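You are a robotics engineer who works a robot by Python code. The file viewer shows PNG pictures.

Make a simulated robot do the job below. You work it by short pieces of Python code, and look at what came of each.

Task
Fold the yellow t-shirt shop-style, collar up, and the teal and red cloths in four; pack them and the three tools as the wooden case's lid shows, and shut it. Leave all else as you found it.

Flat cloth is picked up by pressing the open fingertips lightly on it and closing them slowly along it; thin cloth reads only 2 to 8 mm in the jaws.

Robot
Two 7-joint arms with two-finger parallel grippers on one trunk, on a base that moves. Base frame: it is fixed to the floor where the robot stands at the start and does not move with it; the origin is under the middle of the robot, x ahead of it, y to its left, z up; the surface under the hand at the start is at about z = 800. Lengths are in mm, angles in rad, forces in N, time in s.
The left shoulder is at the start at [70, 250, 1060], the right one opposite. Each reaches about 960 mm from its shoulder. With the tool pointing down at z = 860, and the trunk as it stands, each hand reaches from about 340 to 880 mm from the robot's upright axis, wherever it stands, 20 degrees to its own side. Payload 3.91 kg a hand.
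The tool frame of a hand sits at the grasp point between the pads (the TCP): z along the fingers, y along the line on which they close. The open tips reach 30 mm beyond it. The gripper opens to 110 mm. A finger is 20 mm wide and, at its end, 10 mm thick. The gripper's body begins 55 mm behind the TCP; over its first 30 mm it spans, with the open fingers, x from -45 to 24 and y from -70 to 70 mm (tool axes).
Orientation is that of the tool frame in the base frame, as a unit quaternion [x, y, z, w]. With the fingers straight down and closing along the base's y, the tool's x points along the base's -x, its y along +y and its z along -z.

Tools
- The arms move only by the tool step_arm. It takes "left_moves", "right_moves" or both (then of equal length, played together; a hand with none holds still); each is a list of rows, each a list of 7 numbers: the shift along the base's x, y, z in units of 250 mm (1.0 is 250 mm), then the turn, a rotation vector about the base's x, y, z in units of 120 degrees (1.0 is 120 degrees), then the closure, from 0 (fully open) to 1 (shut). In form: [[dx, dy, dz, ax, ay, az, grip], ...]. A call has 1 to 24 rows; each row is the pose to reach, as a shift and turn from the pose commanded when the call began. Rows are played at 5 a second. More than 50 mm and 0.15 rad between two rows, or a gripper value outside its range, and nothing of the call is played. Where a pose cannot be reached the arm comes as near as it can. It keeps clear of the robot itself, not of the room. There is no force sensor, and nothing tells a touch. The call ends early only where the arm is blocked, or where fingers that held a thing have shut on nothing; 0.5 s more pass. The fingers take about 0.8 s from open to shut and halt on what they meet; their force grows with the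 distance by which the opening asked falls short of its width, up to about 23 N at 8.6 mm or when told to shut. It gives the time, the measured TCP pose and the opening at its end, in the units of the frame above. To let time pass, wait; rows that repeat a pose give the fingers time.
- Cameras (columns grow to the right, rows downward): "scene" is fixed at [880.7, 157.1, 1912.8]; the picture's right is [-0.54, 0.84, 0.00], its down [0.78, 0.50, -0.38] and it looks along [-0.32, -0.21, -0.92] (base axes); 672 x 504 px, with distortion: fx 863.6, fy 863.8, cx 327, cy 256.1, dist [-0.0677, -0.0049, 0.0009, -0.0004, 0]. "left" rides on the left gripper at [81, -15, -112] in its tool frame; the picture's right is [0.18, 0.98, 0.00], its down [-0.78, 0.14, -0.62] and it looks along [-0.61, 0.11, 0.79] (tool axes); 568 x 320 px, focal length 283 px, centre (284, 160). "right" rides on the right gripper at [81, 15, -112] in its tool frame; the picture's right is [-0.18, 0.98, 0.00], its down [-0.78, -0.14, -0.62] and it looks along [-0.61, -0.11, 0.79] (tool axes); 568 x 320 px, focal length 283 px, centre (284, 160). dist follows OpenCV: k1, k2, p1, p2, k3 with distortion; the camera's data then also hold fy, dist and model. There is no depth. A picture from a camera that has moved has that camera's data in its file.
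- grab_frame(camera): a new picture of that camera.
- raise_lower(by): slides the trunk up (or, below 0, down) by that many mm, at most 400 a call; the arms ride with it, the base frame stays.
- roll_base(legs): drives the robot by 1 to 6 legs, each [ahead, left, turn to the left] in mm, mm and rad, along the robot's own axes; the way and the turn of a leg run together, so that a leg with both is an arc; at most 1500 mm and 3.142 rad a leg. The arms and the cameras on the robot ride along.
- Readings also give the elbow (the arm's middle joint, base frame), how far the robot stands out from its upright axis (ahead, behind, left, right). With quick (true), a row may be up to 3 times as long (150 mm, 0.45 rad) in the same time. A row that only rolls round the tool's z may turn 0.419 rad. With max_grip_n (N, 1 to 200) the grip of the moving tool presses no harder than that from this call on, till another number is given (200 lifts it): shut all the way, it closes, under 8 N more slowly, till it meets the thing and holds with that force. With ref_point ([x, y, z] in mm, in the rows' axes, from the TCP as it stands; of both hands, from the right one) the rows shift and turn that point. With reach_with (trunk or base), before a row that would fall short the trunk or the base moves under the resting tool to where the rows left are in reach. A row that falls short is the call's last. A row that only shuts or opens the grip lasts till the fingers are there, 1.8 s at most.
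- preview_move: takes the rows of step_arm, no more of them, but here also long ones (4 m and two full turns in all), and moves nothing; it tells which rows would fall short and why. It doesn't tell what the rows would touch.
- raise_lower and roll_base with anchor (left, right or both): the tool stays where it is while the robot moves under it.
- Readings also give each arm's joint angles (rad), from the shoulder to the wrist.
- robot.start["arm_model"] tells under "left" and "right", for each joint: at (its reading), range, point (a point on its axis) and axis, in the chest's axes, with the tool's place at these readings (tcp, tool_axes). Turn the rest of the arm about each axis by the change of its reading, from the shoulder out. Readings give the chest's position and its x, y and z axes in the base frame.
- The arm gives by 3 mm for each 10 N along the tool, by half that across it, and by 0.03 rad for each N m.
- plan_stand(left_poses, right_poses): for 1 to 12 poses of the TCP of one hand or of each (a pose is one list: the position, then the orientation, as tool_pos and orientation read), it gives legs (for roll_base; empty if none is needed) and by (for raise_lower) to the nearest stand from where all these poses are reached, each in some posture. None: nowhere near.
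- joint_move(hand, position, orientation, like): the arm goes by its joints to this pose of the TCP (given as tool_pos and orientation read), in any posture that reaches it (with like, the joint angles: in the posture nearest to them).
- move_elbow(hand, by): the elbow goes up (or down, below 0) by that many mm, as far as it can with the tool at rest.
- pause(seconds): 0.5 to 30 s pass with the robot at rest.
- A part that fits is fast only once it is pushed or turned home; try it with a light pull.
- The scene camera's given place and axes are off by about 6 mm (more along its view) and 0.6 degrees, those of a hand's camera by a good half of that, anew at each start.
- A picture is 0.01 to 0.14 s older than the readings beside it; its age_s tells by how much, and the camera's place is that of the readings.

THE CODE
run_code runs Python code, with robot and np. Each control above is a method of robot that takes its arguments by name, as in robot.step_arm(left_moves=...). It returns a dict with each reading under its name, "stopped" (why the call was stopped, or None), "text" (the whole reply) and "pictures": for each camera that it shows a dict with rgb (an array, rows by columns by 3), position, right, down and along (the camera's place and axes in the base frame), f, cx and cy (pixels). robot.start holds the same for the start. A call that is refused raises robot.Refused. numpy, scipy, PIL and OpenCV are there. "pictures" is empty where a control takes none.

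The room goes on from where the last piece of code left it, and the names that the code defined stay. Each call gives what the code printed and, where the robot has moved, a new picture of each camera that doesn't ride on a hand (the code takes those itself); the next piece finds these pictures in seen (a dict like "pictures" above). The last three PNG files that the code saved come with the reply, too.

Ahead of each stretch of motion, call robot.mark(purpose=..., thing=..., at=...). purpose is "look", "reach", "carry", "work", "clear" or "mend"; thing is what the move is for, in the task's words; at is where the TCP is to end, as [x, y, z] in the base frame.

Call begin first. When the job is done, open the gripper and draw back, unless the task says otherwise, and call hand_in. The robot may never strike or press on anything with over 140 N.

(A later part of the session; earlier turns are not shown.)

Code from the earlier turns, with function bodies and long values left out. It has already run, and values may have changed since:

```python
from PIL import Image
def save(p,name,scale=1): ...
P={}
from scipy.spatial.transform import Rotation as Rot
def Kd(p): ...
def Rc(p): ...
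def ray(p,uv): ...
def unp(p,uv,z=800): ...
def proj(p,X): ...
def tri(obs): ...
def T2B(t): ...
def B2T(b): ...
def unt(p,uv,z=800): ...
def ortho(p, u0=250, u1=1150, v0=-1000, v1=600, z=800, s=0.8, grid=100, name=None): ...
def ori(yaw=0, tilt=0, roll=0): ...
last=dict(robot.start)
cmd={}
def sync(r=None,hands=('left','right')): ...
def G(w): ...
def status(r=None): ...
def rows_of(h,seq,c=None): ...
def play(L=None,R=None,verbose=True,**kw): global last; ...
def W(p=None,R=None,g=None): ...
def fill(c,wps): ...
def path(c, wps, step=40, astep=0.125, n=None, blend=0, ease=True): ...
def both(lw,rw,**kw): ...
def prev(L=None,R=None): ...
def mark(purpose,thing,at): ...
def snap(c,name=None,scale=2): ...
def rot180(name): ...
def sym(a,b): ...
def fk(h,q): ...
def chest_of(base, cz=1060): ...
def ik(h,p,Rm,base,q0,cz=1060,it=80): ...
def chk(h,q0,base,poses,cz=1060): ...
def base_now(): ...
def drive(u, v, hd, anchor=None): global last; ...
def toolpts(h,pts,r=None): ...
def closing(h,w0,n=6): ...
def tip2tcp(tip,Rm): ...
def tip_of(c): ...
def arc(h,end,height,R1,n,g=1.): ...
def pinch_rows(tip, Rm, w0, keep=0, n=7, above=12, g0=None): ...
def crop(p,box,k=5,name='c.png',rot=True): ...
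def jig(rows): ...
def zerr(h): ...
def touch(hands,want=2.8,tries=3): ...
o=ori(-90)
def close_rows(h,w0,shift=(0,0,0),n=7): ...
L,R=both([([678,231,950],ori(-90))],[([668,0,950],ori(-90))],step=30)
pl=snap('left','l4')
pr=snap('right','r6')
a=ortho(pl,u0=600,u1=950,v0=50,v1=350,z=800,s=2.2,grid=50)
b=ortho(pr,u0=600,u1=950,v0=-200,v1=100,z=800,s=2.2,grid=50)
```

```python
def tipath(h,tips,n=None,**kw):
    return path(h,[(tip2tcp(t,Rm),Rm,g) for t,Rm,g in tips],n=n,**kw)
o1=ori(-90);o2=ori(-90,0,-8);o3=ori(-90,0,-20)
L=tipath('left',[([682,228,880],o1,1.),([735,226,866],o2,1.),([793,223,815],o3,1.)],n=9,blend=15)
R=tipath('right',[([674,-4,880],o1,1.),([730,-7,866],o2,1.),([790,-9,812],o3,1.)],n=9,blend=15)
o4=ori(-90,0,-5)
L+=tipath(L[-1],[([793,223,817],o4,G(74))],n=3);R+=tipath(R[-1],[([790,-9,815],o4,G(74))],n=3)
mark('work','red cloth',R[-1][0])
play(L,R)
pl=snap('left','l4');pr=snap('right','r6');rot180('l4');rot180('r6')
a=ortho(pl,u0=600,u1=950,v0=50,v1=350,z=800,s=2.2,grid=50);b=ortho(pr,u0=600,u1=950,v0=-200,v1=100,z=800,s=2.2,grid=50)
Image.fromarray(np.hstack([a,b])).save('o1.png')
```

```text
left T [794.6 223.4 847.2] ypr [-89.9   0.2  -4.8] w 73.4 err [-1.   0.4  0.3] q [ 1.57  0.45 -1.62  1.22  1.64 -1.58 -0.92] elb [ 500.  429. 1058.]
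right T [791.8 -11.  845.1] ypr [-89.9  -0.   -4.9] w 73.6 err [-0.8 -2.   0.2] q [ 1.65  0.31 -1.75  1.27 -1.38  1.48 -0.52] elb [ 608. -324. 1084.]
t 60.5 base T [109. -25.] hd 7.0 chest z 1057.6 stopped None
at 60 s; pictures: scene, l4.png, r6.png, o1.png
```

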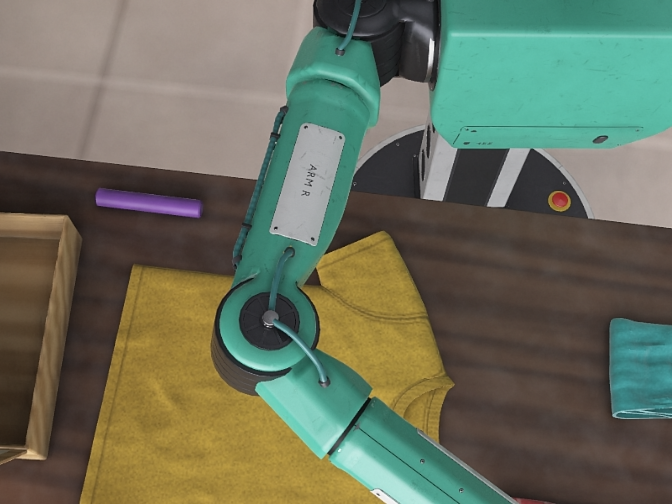

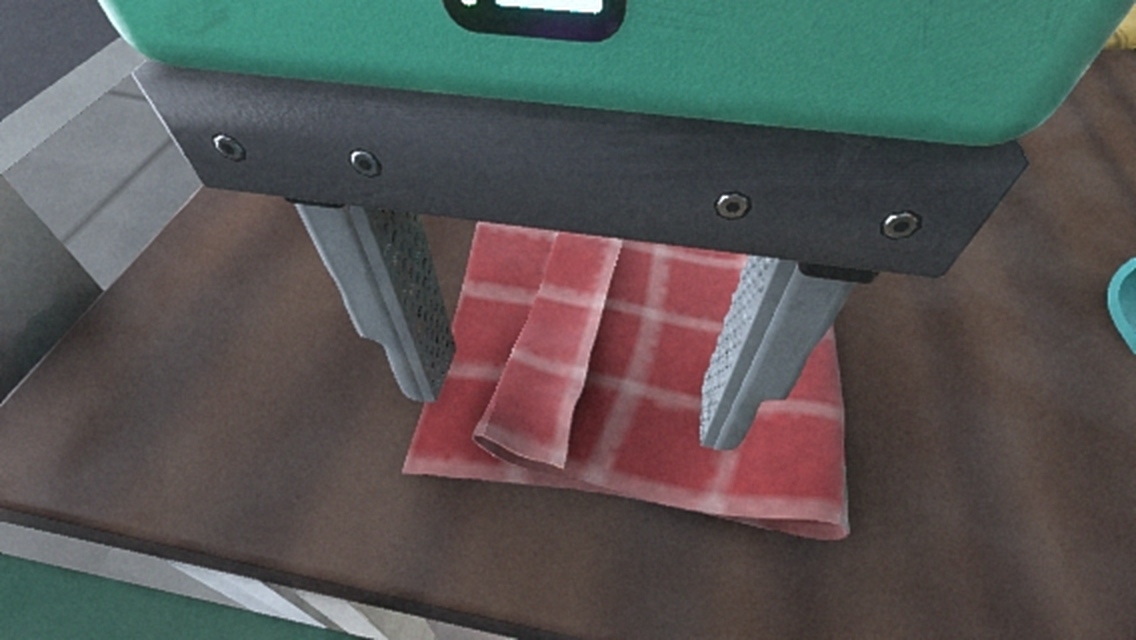

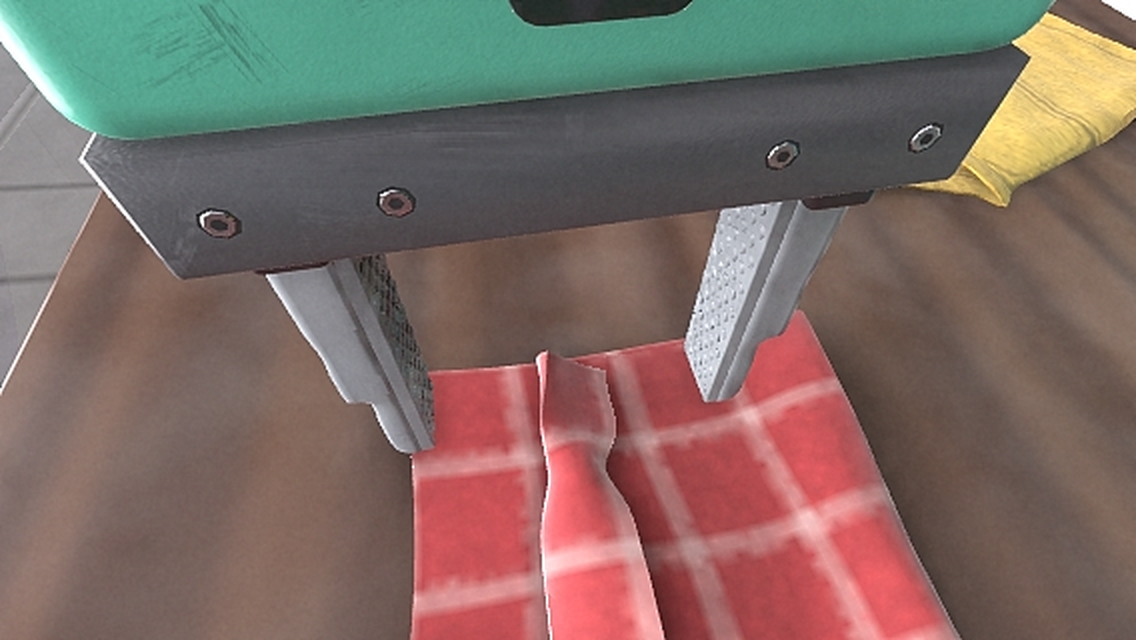

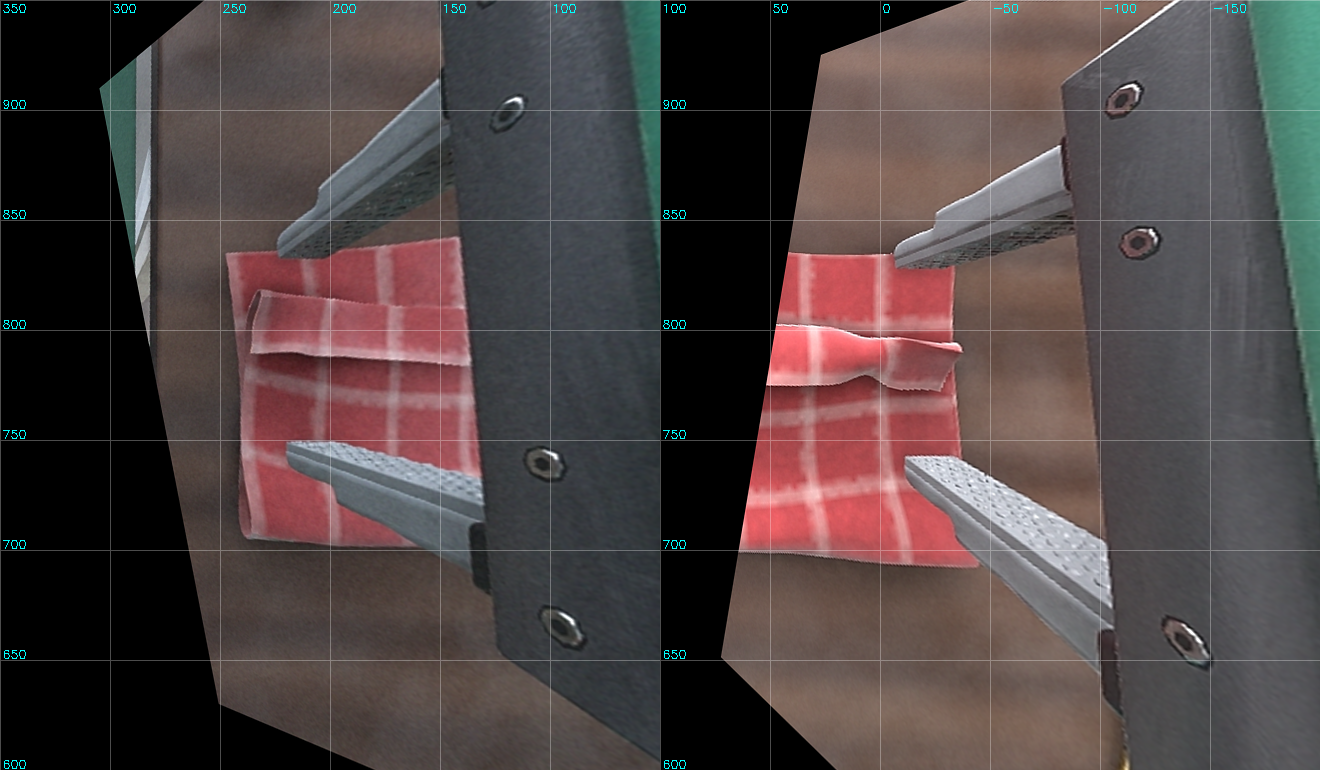

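```python
o=ori(-90)
mark('work','red cloth',[848,5,831])
L=path('left',[([798,202,834],o,G(74)),([806,200,833],o,G(74)),([850,210,833.5],o,G(44))],step=12)
R=path('right',[([790,18,831.5],o,G(74)),([796,20,830.5],o,G(74)),([846,8,831],o,G(44))],n=len(L))
L+=path(L[-1],[([850,210,880],o,G(44))],n=2);R+=path(R[-1],[([846,8,880],o,G(44))],n=2)
play(L,R)
pl=snap('left','l4');pr=snap('right','r6');rot180('l4');rot180('r6')
a=ortho(pl,u0=600,u1=950,v0=50,v1=350,z=800,s=2.2,grid=50);b=ortho(pr,u0=600,u1=950,v0=-200,v1=100,z=800,s=2.2,grid=50)
Image.fromarray(np.hstack([a,b])).save('o1.png')
```

```text
left T [849.5 210.3 880. ] ypr [-90.    0.3  -0.3] w 43.8 err [-0.5  0.3  0. ] q [ 1.61  0.34 -1.6   1.01  1.61 -1.58 -1.02] elb [ 520.  388. 1071.]
right T [845.8   5.8 880.5] ypr [-89.8   0.2  -0.1] w 43.8 err [-0.2 -2.2  0.5] q [ 1.68  0.21 -1.73  1.06 -1.41  1.5  -0.62] elb [ 610. -284. 1097.]
t 62.9 base T [109. -25.] hd 7.0 chest z 1056.9 stopped None
at 63 s; pictures: scene, l4.png, r6.png, o1.png
```

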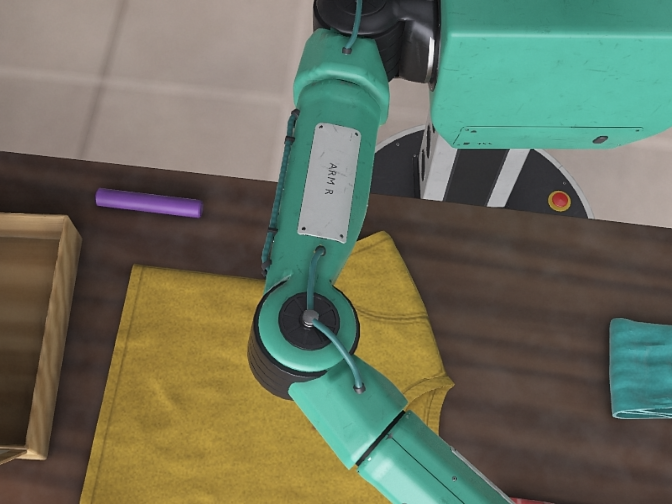

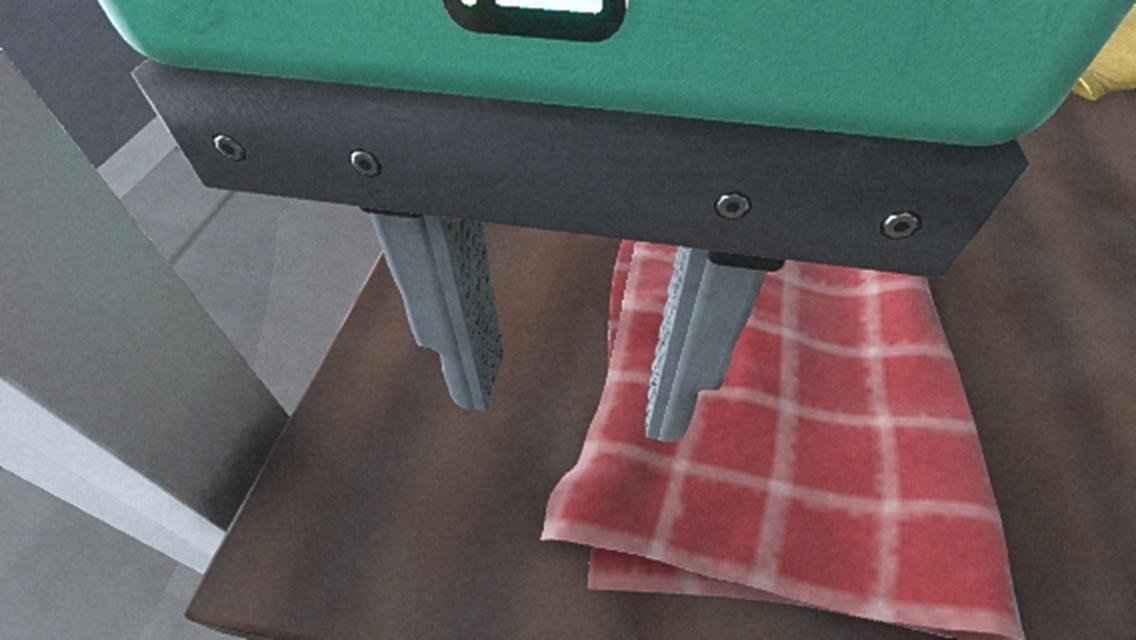

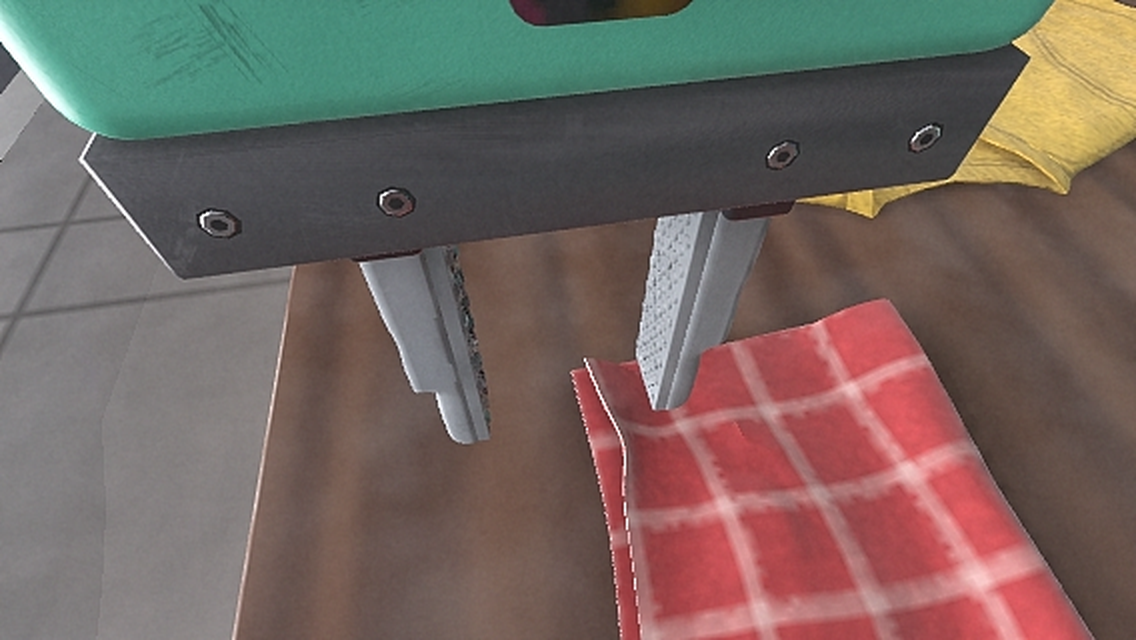

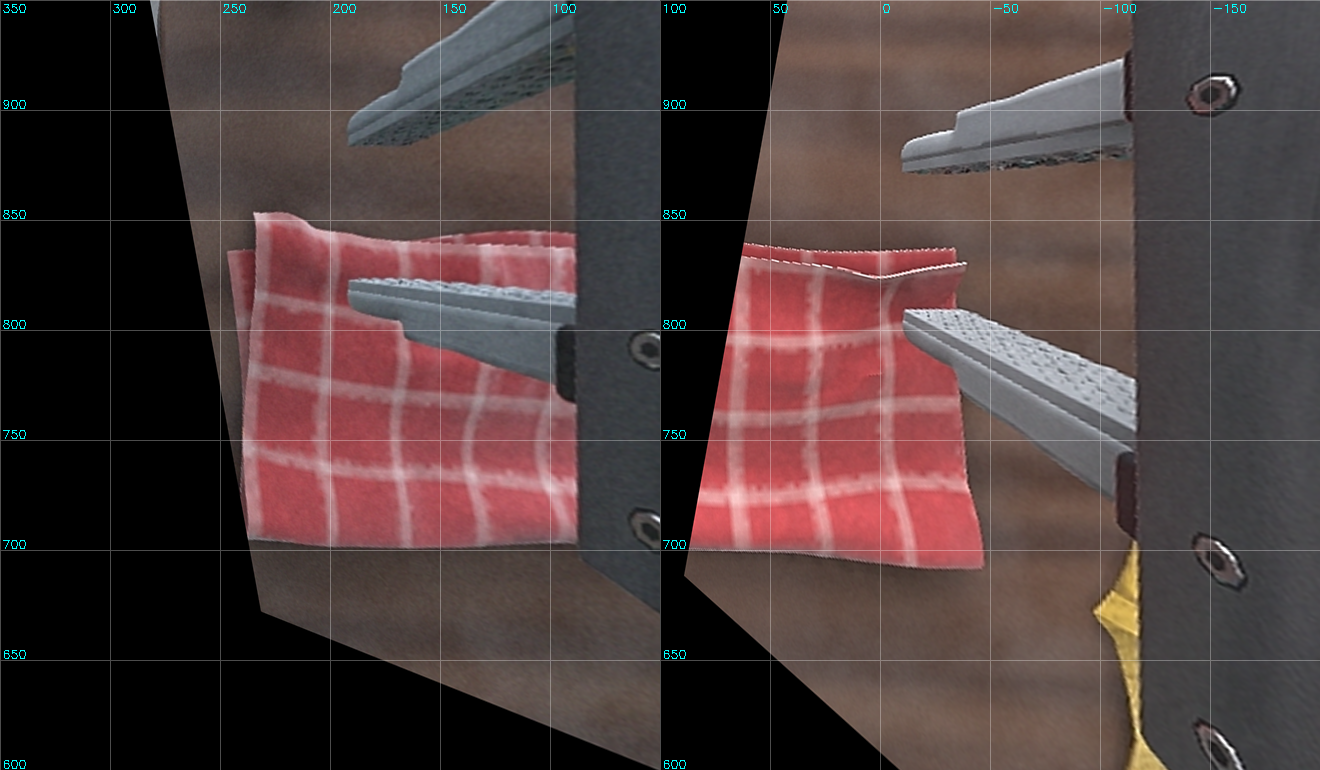

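```python
mark('reach','red cloth',[772,-17,875])
o=ori(0,0,2)
L,R=both([([810,130,905],ori(-50)),([772,-18,875],o,G(42))],[([860,-120,960],ori(-90,10)),([860,-360,1080],ori(-88,26),G(44))],step=42,astep=.14,blend=30)
prev(L,R);play(L,R)
pl=snap('left','l3');pr=snap('right','r7');rot180('l3');rot180('r7')
ortho(pl,u0=650,u1=950,v0=-150,v1=250,z=801,s=2.2,grid=50,name='o1.png');
```

```text
every row is in reach
left T [771.8 -18.3 875.1] ypr [0.2 0.  2.2] w 43.8 err [-0.2 -0.3  0.1] q [ 1.64  0.04 -1.65  1.17  1.64 -1.56  1.  ] elb [ 549.  275. 1083.]
right T [ 859.  -361.5 1080.1] ypr [-88.   25.8   0.2] w 43.8 err [-1.  -1.5  0.1] q [ 2.1   0.64 -2.    1.15 -1.57  1.86 -1.13] elb [ 527. -456. 1216.]
t 66.6 base T [109. -25.] hd 7.0 chest z 1056.7 stopped None
at 67 s; pictures: scene, l3.png, r7.png, o1.png
```

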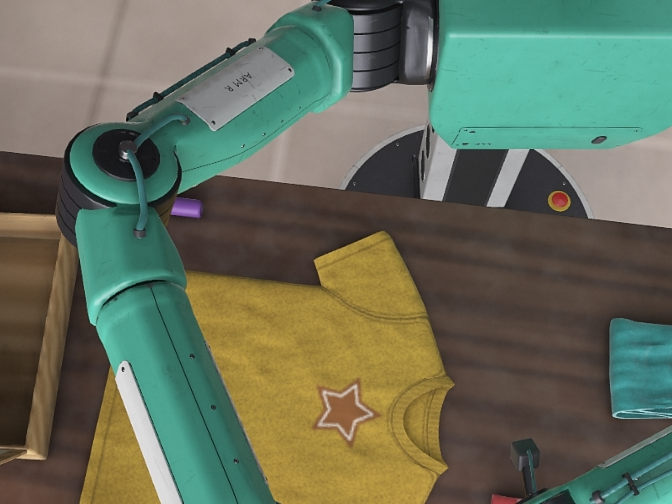

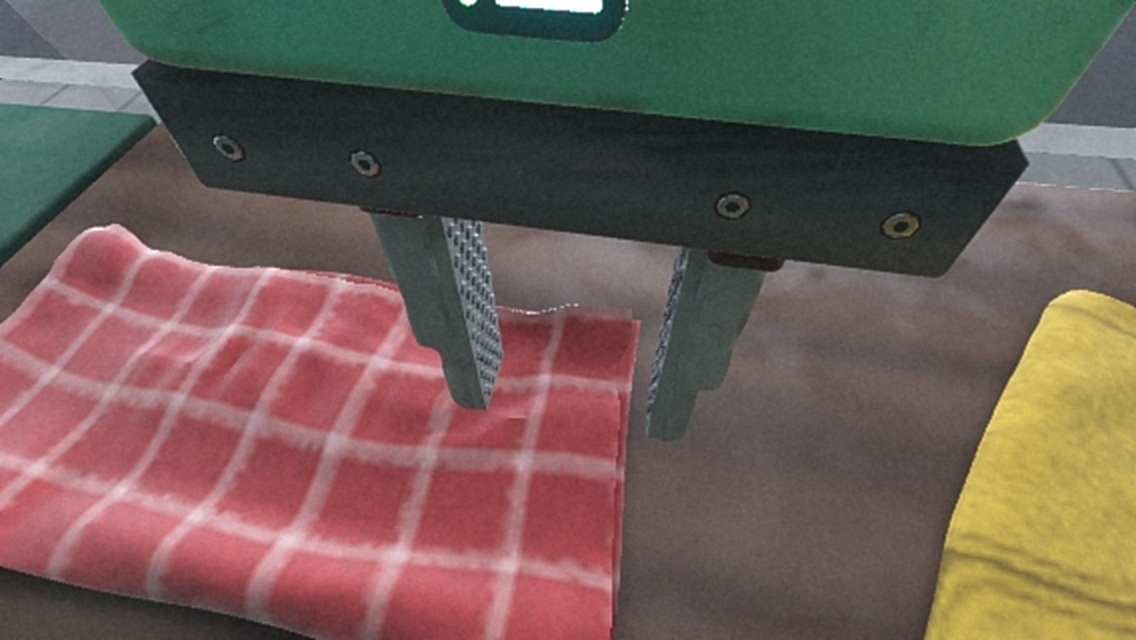

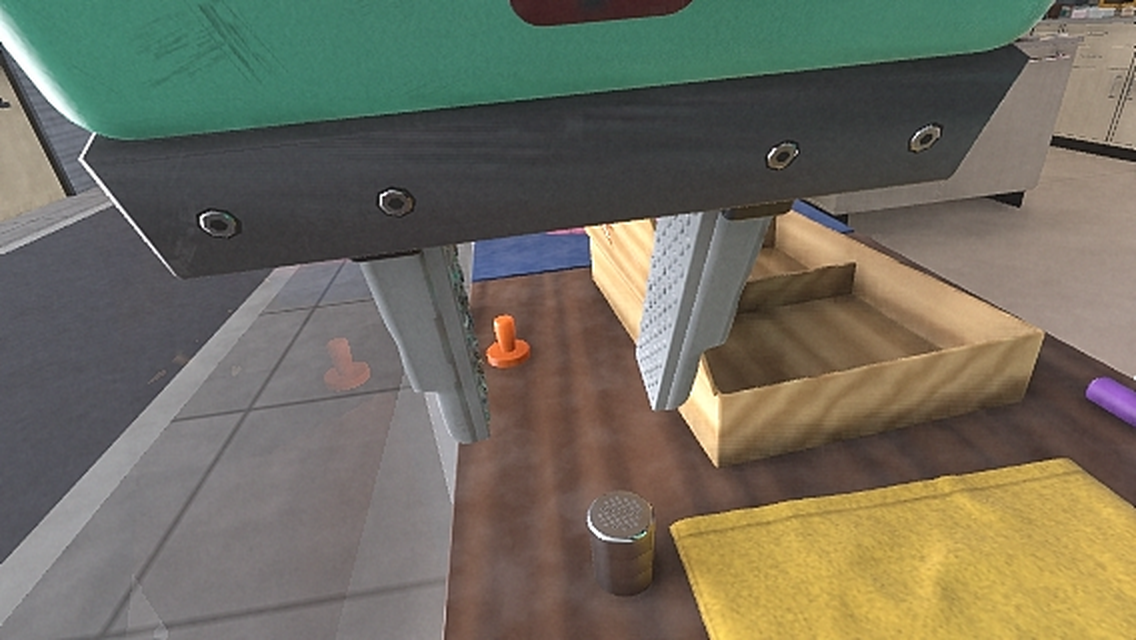

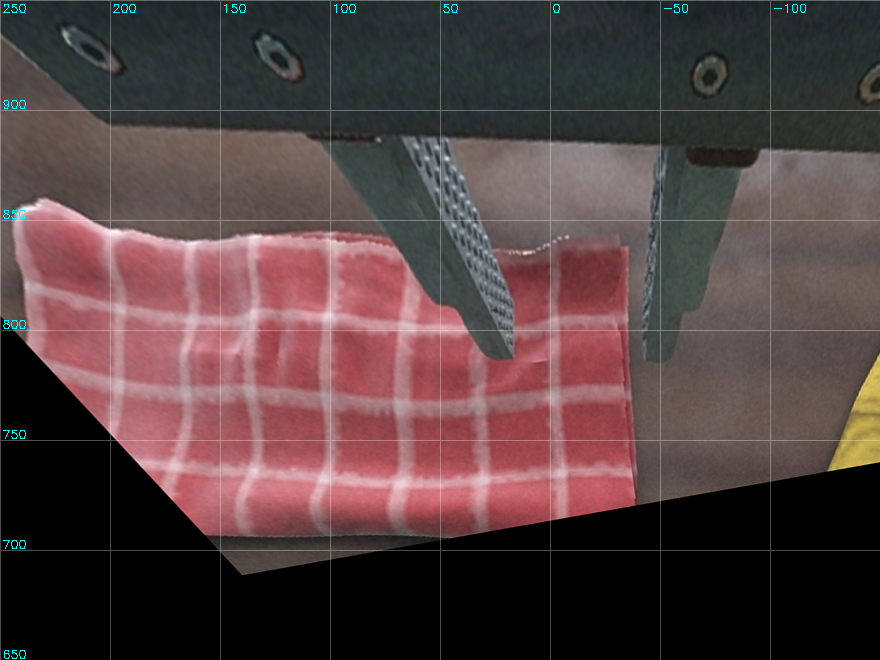

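```python
def uv180(x,y,k=2): return [567-(x/k-.5+.5/k*0),319-(y/k-.5)]
p=P['r7']
print('stamp',unt(p,uv180(508,354),804).round(0),'mirror',unt(p,uv180(346,376),804).round(0))
print('table far edge',unt(p,[uv180(445,630),uv180(458,450)],800).round(0))
print('shaker base',unt(p,uv180(626,574),800).round(0),'top',unt(p,uv180(621,514),850).round(0))
print('case corners',unt(p,[uv180(719,465),uv180(1021,401),uv180(592,277)],800).round(0))
o=ori(0,0,2)
mark('reach','red cloth',[772,-13,827])
L=[W([772,-16,z],o,G(42)) for z in (850,836,830,826.5)]
play(L=L,verbose=False);touch(['left'])
pl=snap('left','l3');rot180('l3')
crop(p,(220,140,290,200),14)
```

```text
stamp [ 893. -846.  804.] mirror [1086. -845.  804.]
table far edge [[ 947. -495.  800.]
 [ 947. -681.  800.]]
shaker base [ 820. -514.  800.] top [ 820. -522.  850.]
case corners [[  716.  -608.   800.]
 [  410.  -631.   800.]
 [  752. -1065.   800.]]
touch {'left': (829.1, np.float64(2.6))}
at 68 s; pictures: scene, l3.png, c.png
```

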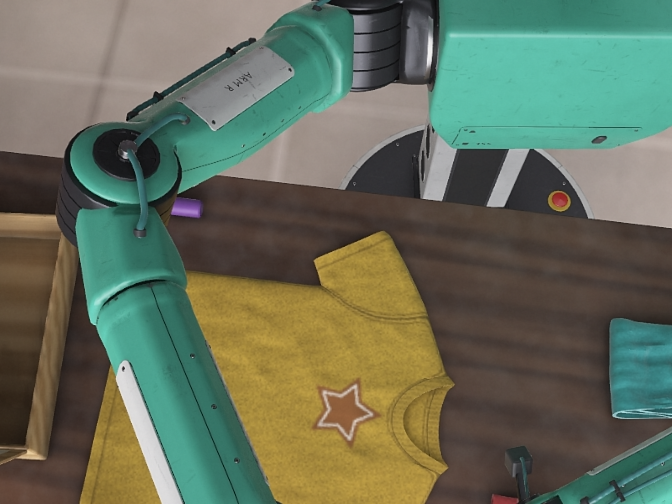

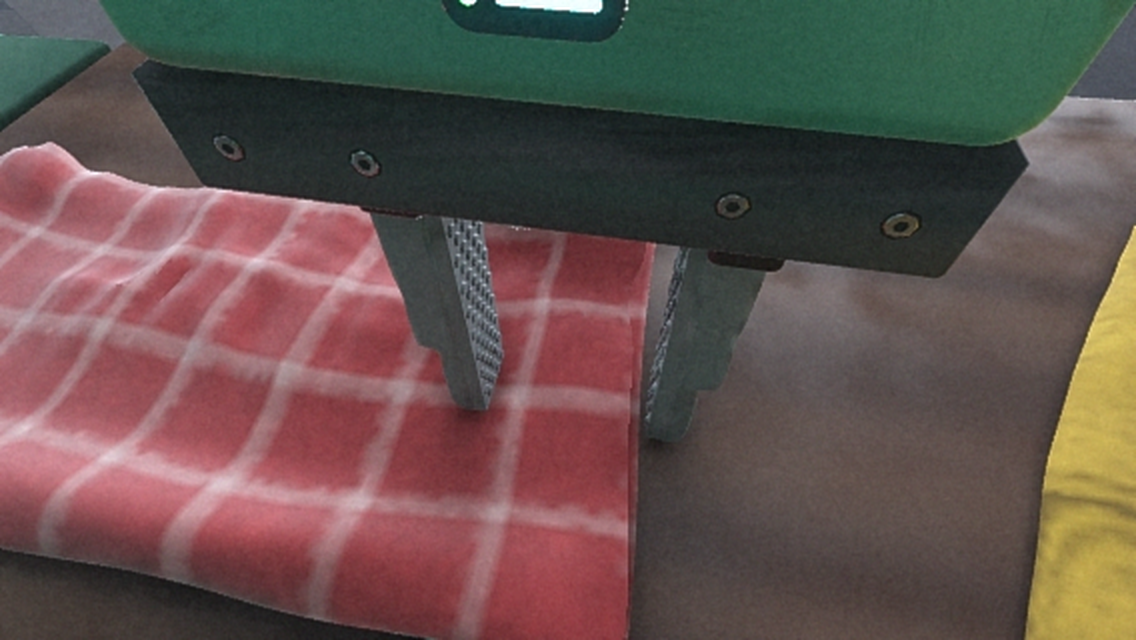

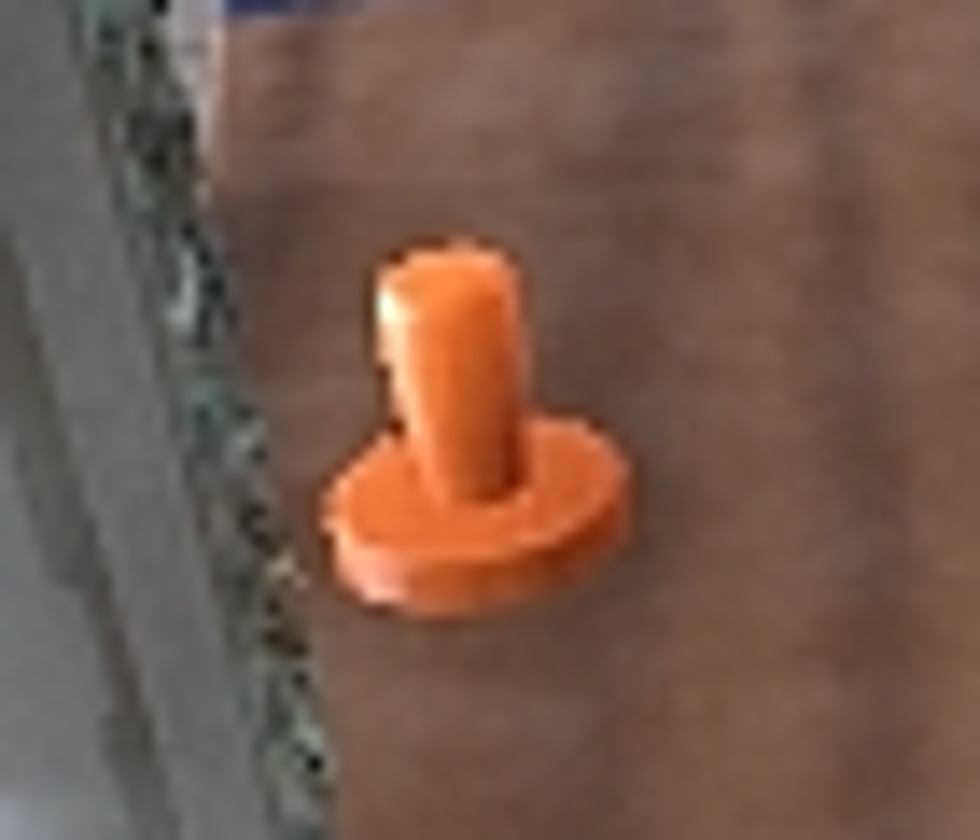

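```python
mark('work','red cloth',[772,2,826])
cmd['left']=cmd['left']
rows=close_rows('left',42,(0,16,0))
rows=[(p,ori(0,0,1.5),g) for p,_,g in rows]
play(L=rows)
pl=snap('left','l3');rot180('l3')
```

```text
left T [771.4  -1.2 829.2] ypr [0.1 0.1 1.5] w 7.0 err [-0.6 -1.2  2.7] q [ 1.58  0.09 -1.68  1.2   1.6  -1.49  1.  ] elb [ 548.  292. 1058.]
right T [ 858.8 -361.7 1080.1] ypr [-88.   25.8   0.2] w 43.8 err [-1.2 -1.7  0.1] q [ 2.1   0.64 -2.    1.15 -1.57  1.86 -1.13] elb [ 527. -456. 1216.]
t 69.5 base T [109. -25.] hd 7.0 chest z 1057.2 stopped None
at 69 s; pictures: scene, l3.png
```

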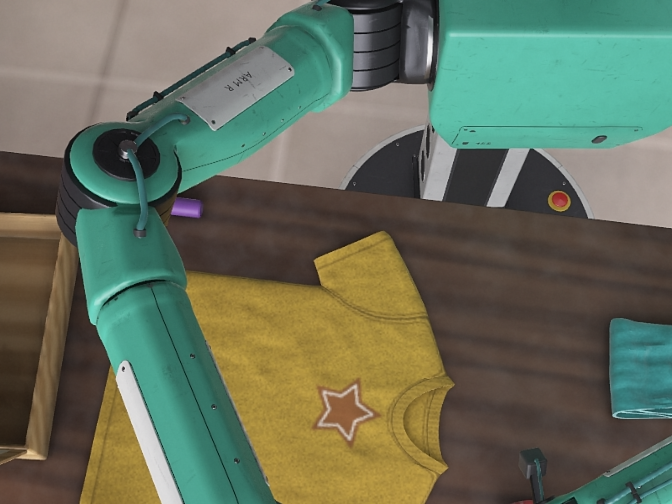

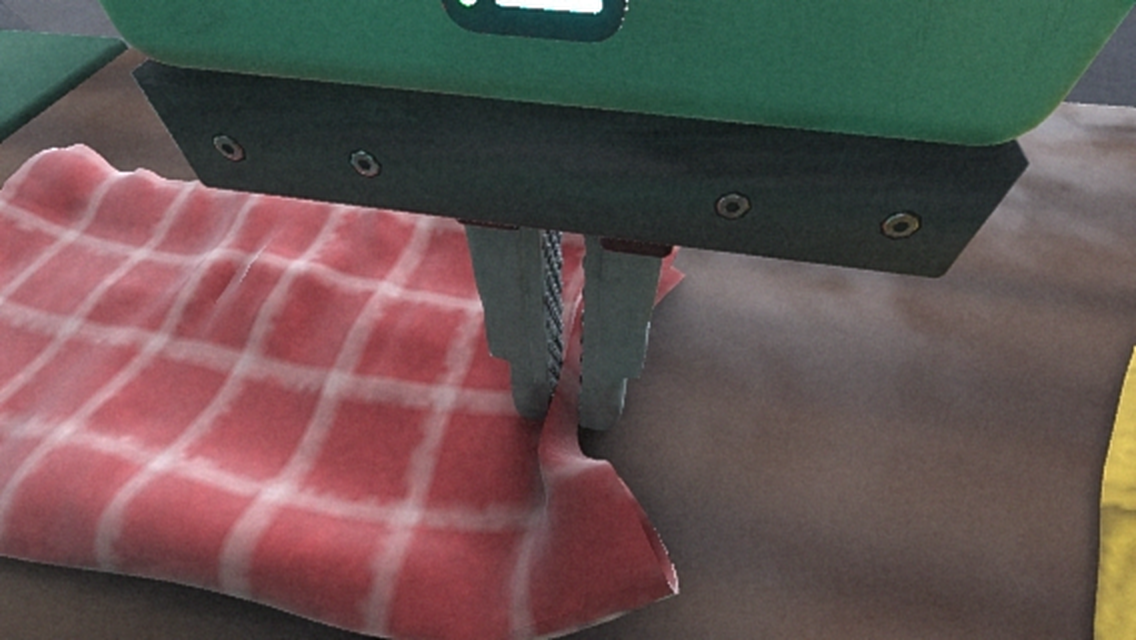

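```python
L=arc('left',[773,206,818],66,ori(0,0,-30),12)
mark('work','red cloth',L[-1][0])
play(L=L)
pl=snap('left','l3');rot180('l3')
ortho(pl,u0=650,u1=950,v0=-50,v1=350,z=803,s=2.2,grid=50,name='o1.png');
```

```text
left T [772.1 221.1 844.6] ypr [  0.1   0.2 -29.8] w 3.7 err [-0.9  0.1  0.6] q [ 1.42  0.67 -1.43  1.37  1.89 -1.31  0.52] elb [ 445.  499. 1007.]
right T [ 859.3 -361.  1080.3] ypr [-88.   25.8   0.2] w 43.8 err [-0.7 -1.   0.3] q [ 2.1   0.64 -2.    1.14 -1.56  1.86 -1.14] elb [ 527. -455. 1213.]
t 72.8 base T [109. -25.] hd 7.0 chest z 1052.3 stopped None
at 73 s; pictures: scene, l3.png, o1.png
```

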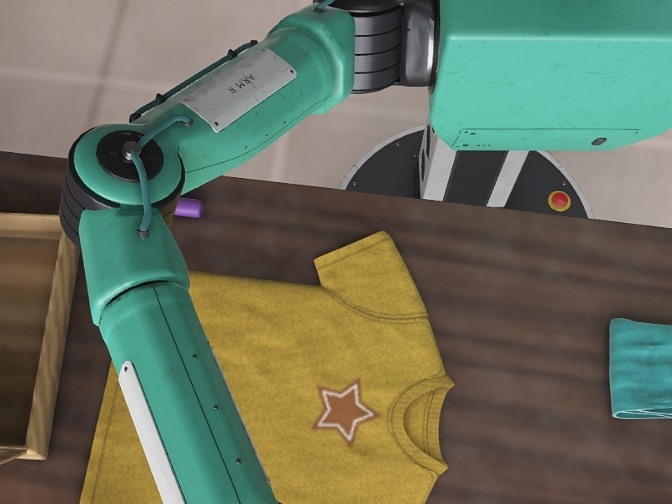

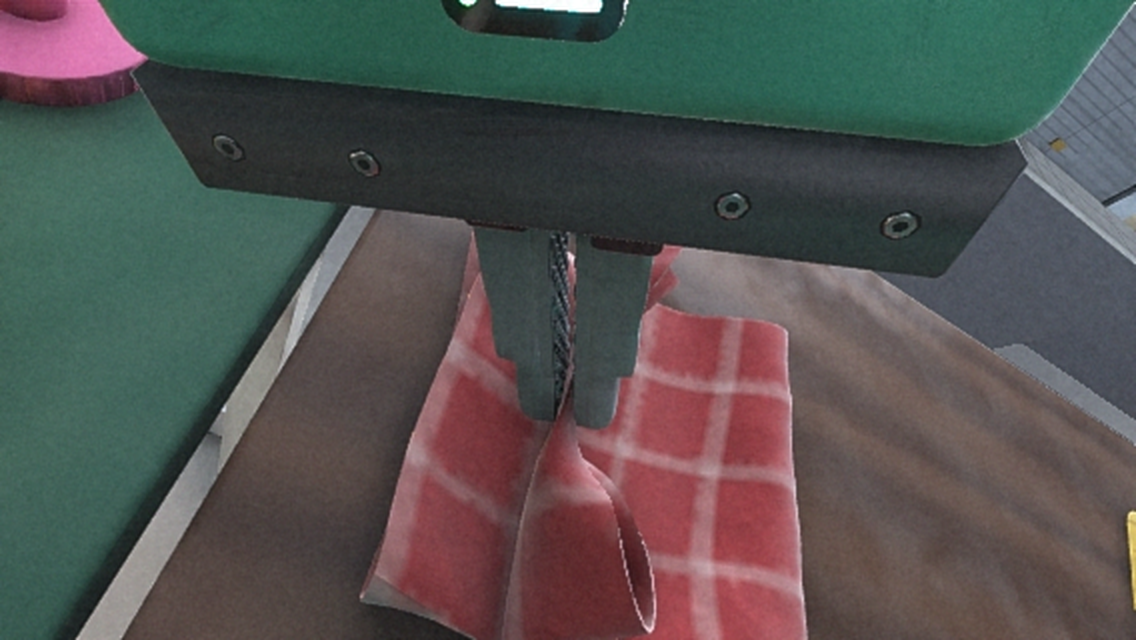

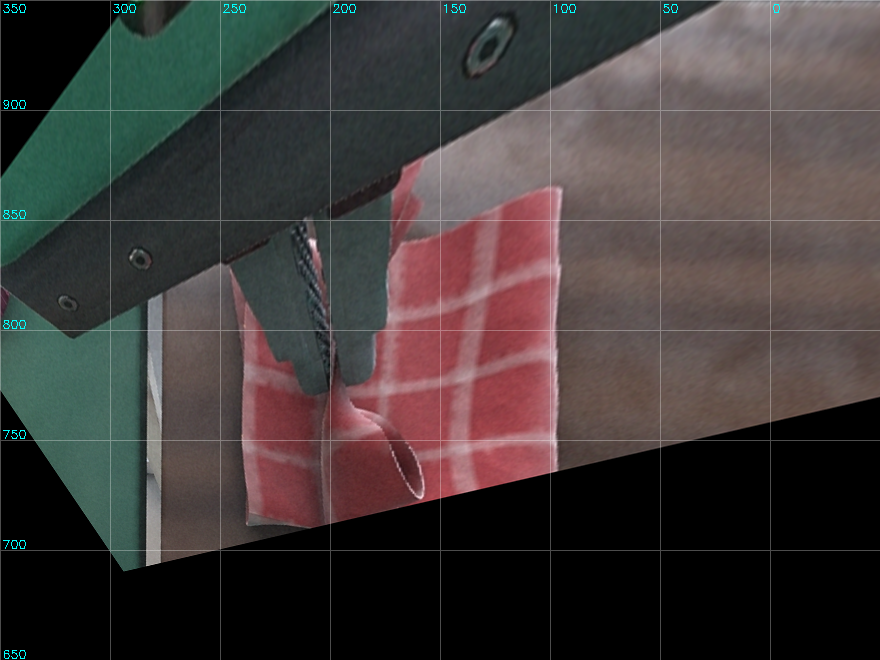

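```python
mark('clear','red cloth',[760,230,920])
tips=[([773,207,818],ori(0,0,-24),G(20)),([773,206,815],ori(0,0,-16),G(44)),([773,206,812],ori(0,0,-8),G(54)),([773,212,807.5],ori(0,0,-2),G(54)),
([773,224,807],ori(0),G(48)),([773,238,807],ori(0),G(42)),([773,252,807],ori(0),G(38)),([773,258,830],ori(0),G(38)),([772,240,865],ori(0),G(38)),([770,205,890],ori(0),G(38))]
L=[(tip2tcp(t,o),o,g) for t,o,g in tips]
play(L=L)
pl=snap('left','l3');rot180('l3')
ortho(pl,u0=650,u1=950,v0=-50,v1=350,z=803,s=2.2,grid=50,name='o1.png');
```

```text
left T [769.3 205.2 920.8] ypr [-0.1 -0.   0. ] w 38.2 err [-0.7  0.2  0.8] q [ 1.69  0.51 -1.6   1.4   1.66 -1.62  0.77] elb [ 485.  448. 1094.]
right T [ 859.4 -360.7 1080.2] ypr [-88.   25.8   0.2] w 43.8 err [-0.6 -0.7  0.2] q [ 2.1   0.64 -2.    1.14 -1.56  1.87 -1.14] elb [ 527. -455. 1212.]
t 75.4 base T [109. -25.] hd 7.0 chest z 1050.9 stopped None
at 75 s; pictures: scene, l3.png, o1.png
```

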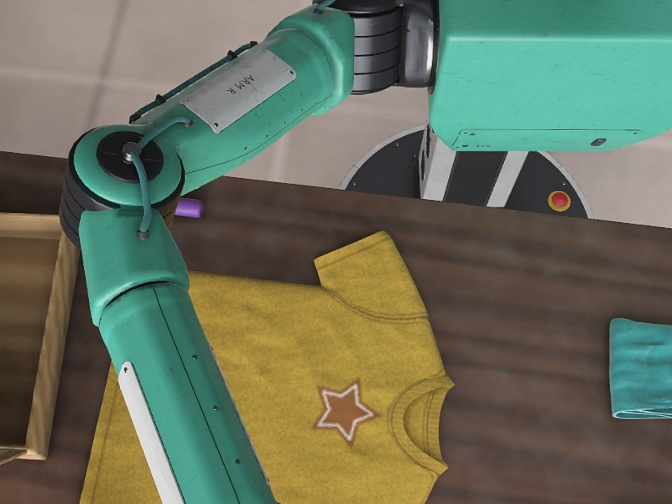

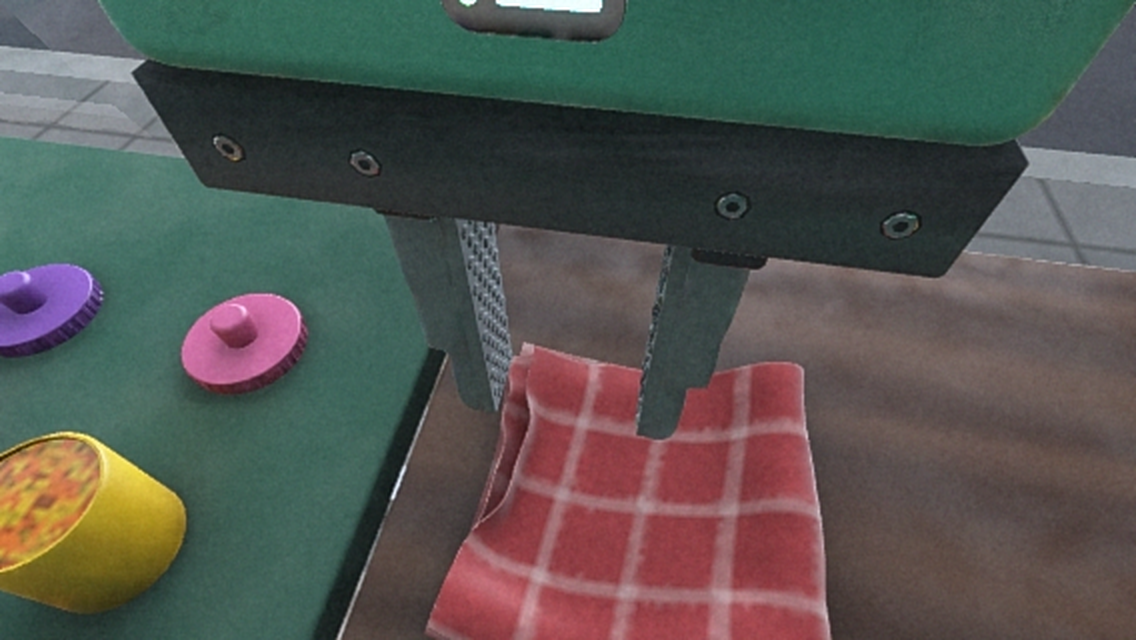

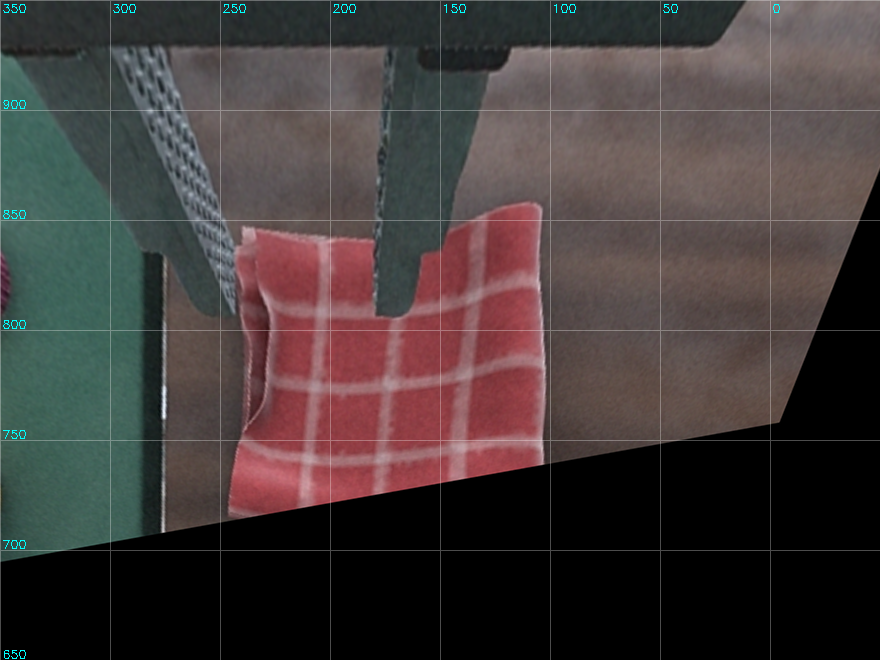

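```python
def rebase(p,Rm,tgt):
    # pose now that becomes (p,Rm) once the base stands at tgt
    b=base_now();a=np.radians(b[2]-tgt[2]);Rz=Rot.from_euler('z',a)
    return Rz.apply(np.array(p,float)-[tgt[0],tgt[1],0])+[b[0],b[1],0],Rz*Rm
tgt=(70,-280,0)
for h,v in (('left',-133),('right',-541)):
    chk(h,last[h+'_joint angles'],tgt,[([531,v,830],(-90,)),([480,v+60,1020],(-90,)),([385,v+110,1180],(-90,)),([560,v+110,1010],(-90,0,-15)),([760,v+110,845],(-90,0,-30))])
pL,oL=rebase([531,-128,930],ori(-90),tgt);pR,oR=rebase([531,-535,945],ori(-90),tgt)
L,R=both([(pL,oL,G(40))],[(pR,oR,G(40))],step=42,astep=.14)
prev(L,R)
mark('reach','yellow t-shirt',[531,-535,945])
play(L,R)
pl=snap('left','l5');rot180('l5')
drive(*tgt)
pl=snap('left','l4');pr=snap('right','r6');rot180('l4');rot180('r6')
a=ortho(pl,u0=380,u1=730,v0=-320,v1=-20,z=801,s=2.2,grid=50);b=ortho(pr,u0=380,u1=730,v0=-720,v1=-420,z=801,s=2.2,grid=50)
Image.fromarray(np.hstack([a,b])).save('o1.png')
```

```text
left [531, -133, 830] (-90,) q [ 1.55  0.75 -1.67  2.14  1.5  -1.49 -0.17] err 0 0.0 elb [ 449.  227. 1052.]
left [480, -73, 1020] (-90,) q [ 1.87  0.93 -1.44  2.24  1.95 -1.75 -0.21] err 0 0.0 elb [ 386.  278. 1139.]
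left [385, -23, 1180] (-90,) q [ 2.25  1.02 -1.31  2.18  2.41 -1.99 -0.18] err 0 0.0 elb [ 313.  302. 1207.]
left [560, -23, 1010] (-90, 0, -15) q [ 1.83  0.91 -1.55  1.88  2.02 -1.87 -0.52] err 0 0.0 elb [ 396.  273. 1128.]
left [760, -23, 845] (-90, 0, -30) q [ 1.55  0.43 -1.7   0.87  1.87 -1.93 -1.1 ] err 0 0.0 elb [ 514.  117. 1050.]
right [531, -541, 830] (-90,) q [ 1.82  1.01 -1.99  2.18 -1.58  1.33 -0.43] err 0 0.0 elb [ 364. -859. 1110.]
right [480, -481, 1020] (-90,) q [ 2.14  0.91 -1.75  2.24 -1.13  1.58 -0.27] err 0 0.0 elb [ 364. -833. 1200.]
right [385, -431, 1180] (-90,) q [ 2.43  0.76 -1.53  2.14 -0.69  1.74 -0.09] err 0 0.0 elb [ 338. -791. 1293.]
right [560, -431, 1010] (-90, 0, -15) q [ 2.    0.66 -1.77  1.85 -0.98  1.66 -0.41] err 0 0.0 elb [ 440. -761. 1195.]
right [760, -431, 845] (-90, 0, -30) q [ 1.62  0.24 -1.89  0.83 -1.05  1.83 -1.01] err 0 0.0 elb [ 535. -606. 1075.]
every row is in reach
left T [547.2 182.3 930.3] ypr [-83.1  -0.1   0.1] w 38.2 err [-0.8  0.   0.3] q [ 1.7   0.77 -1.51  2.15  1.73 -1.64 -0.18] elb [ 415.  529. 1092.]
right T [ 596.7 -222.7  945.8] ypr [-83.    0.1  -0.1] w 40.8 err [-1.  -0.9  0.8] q [ 2.04  1.01 -1.86  2.18 -1.31  1.52 -0.44] elb [ 458. -567. 1150.]
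t 78.7 base T [109. -25.] hd 7.0 chest z 1052.0 stopped None
left T [ 530.2 -125.6  929.8] ypr [-89.8   0.1   0.1] w 38.2 err [0. 0. 0.] q [ 1.7   0.78 -1.51  2.15  1.73 -1.64 -0.18] elb [ 440.  233. 1092.]
right T [ 531.5 -534.2  945.5] ypr [-89.9   0.1  -0.1] w 40.8 err [0. 0. 0.] q [ 2.03  1.01 -1.86  2.18 -1.31  1.52 -0.45] elb [ 351. -861. 1150.]
t 80.7 base T [  73. -281.] hd -0.1 chest z 1051.7 stopped None
at 81 s; pictures: scene, l4.png, r6.png, o1.png
```

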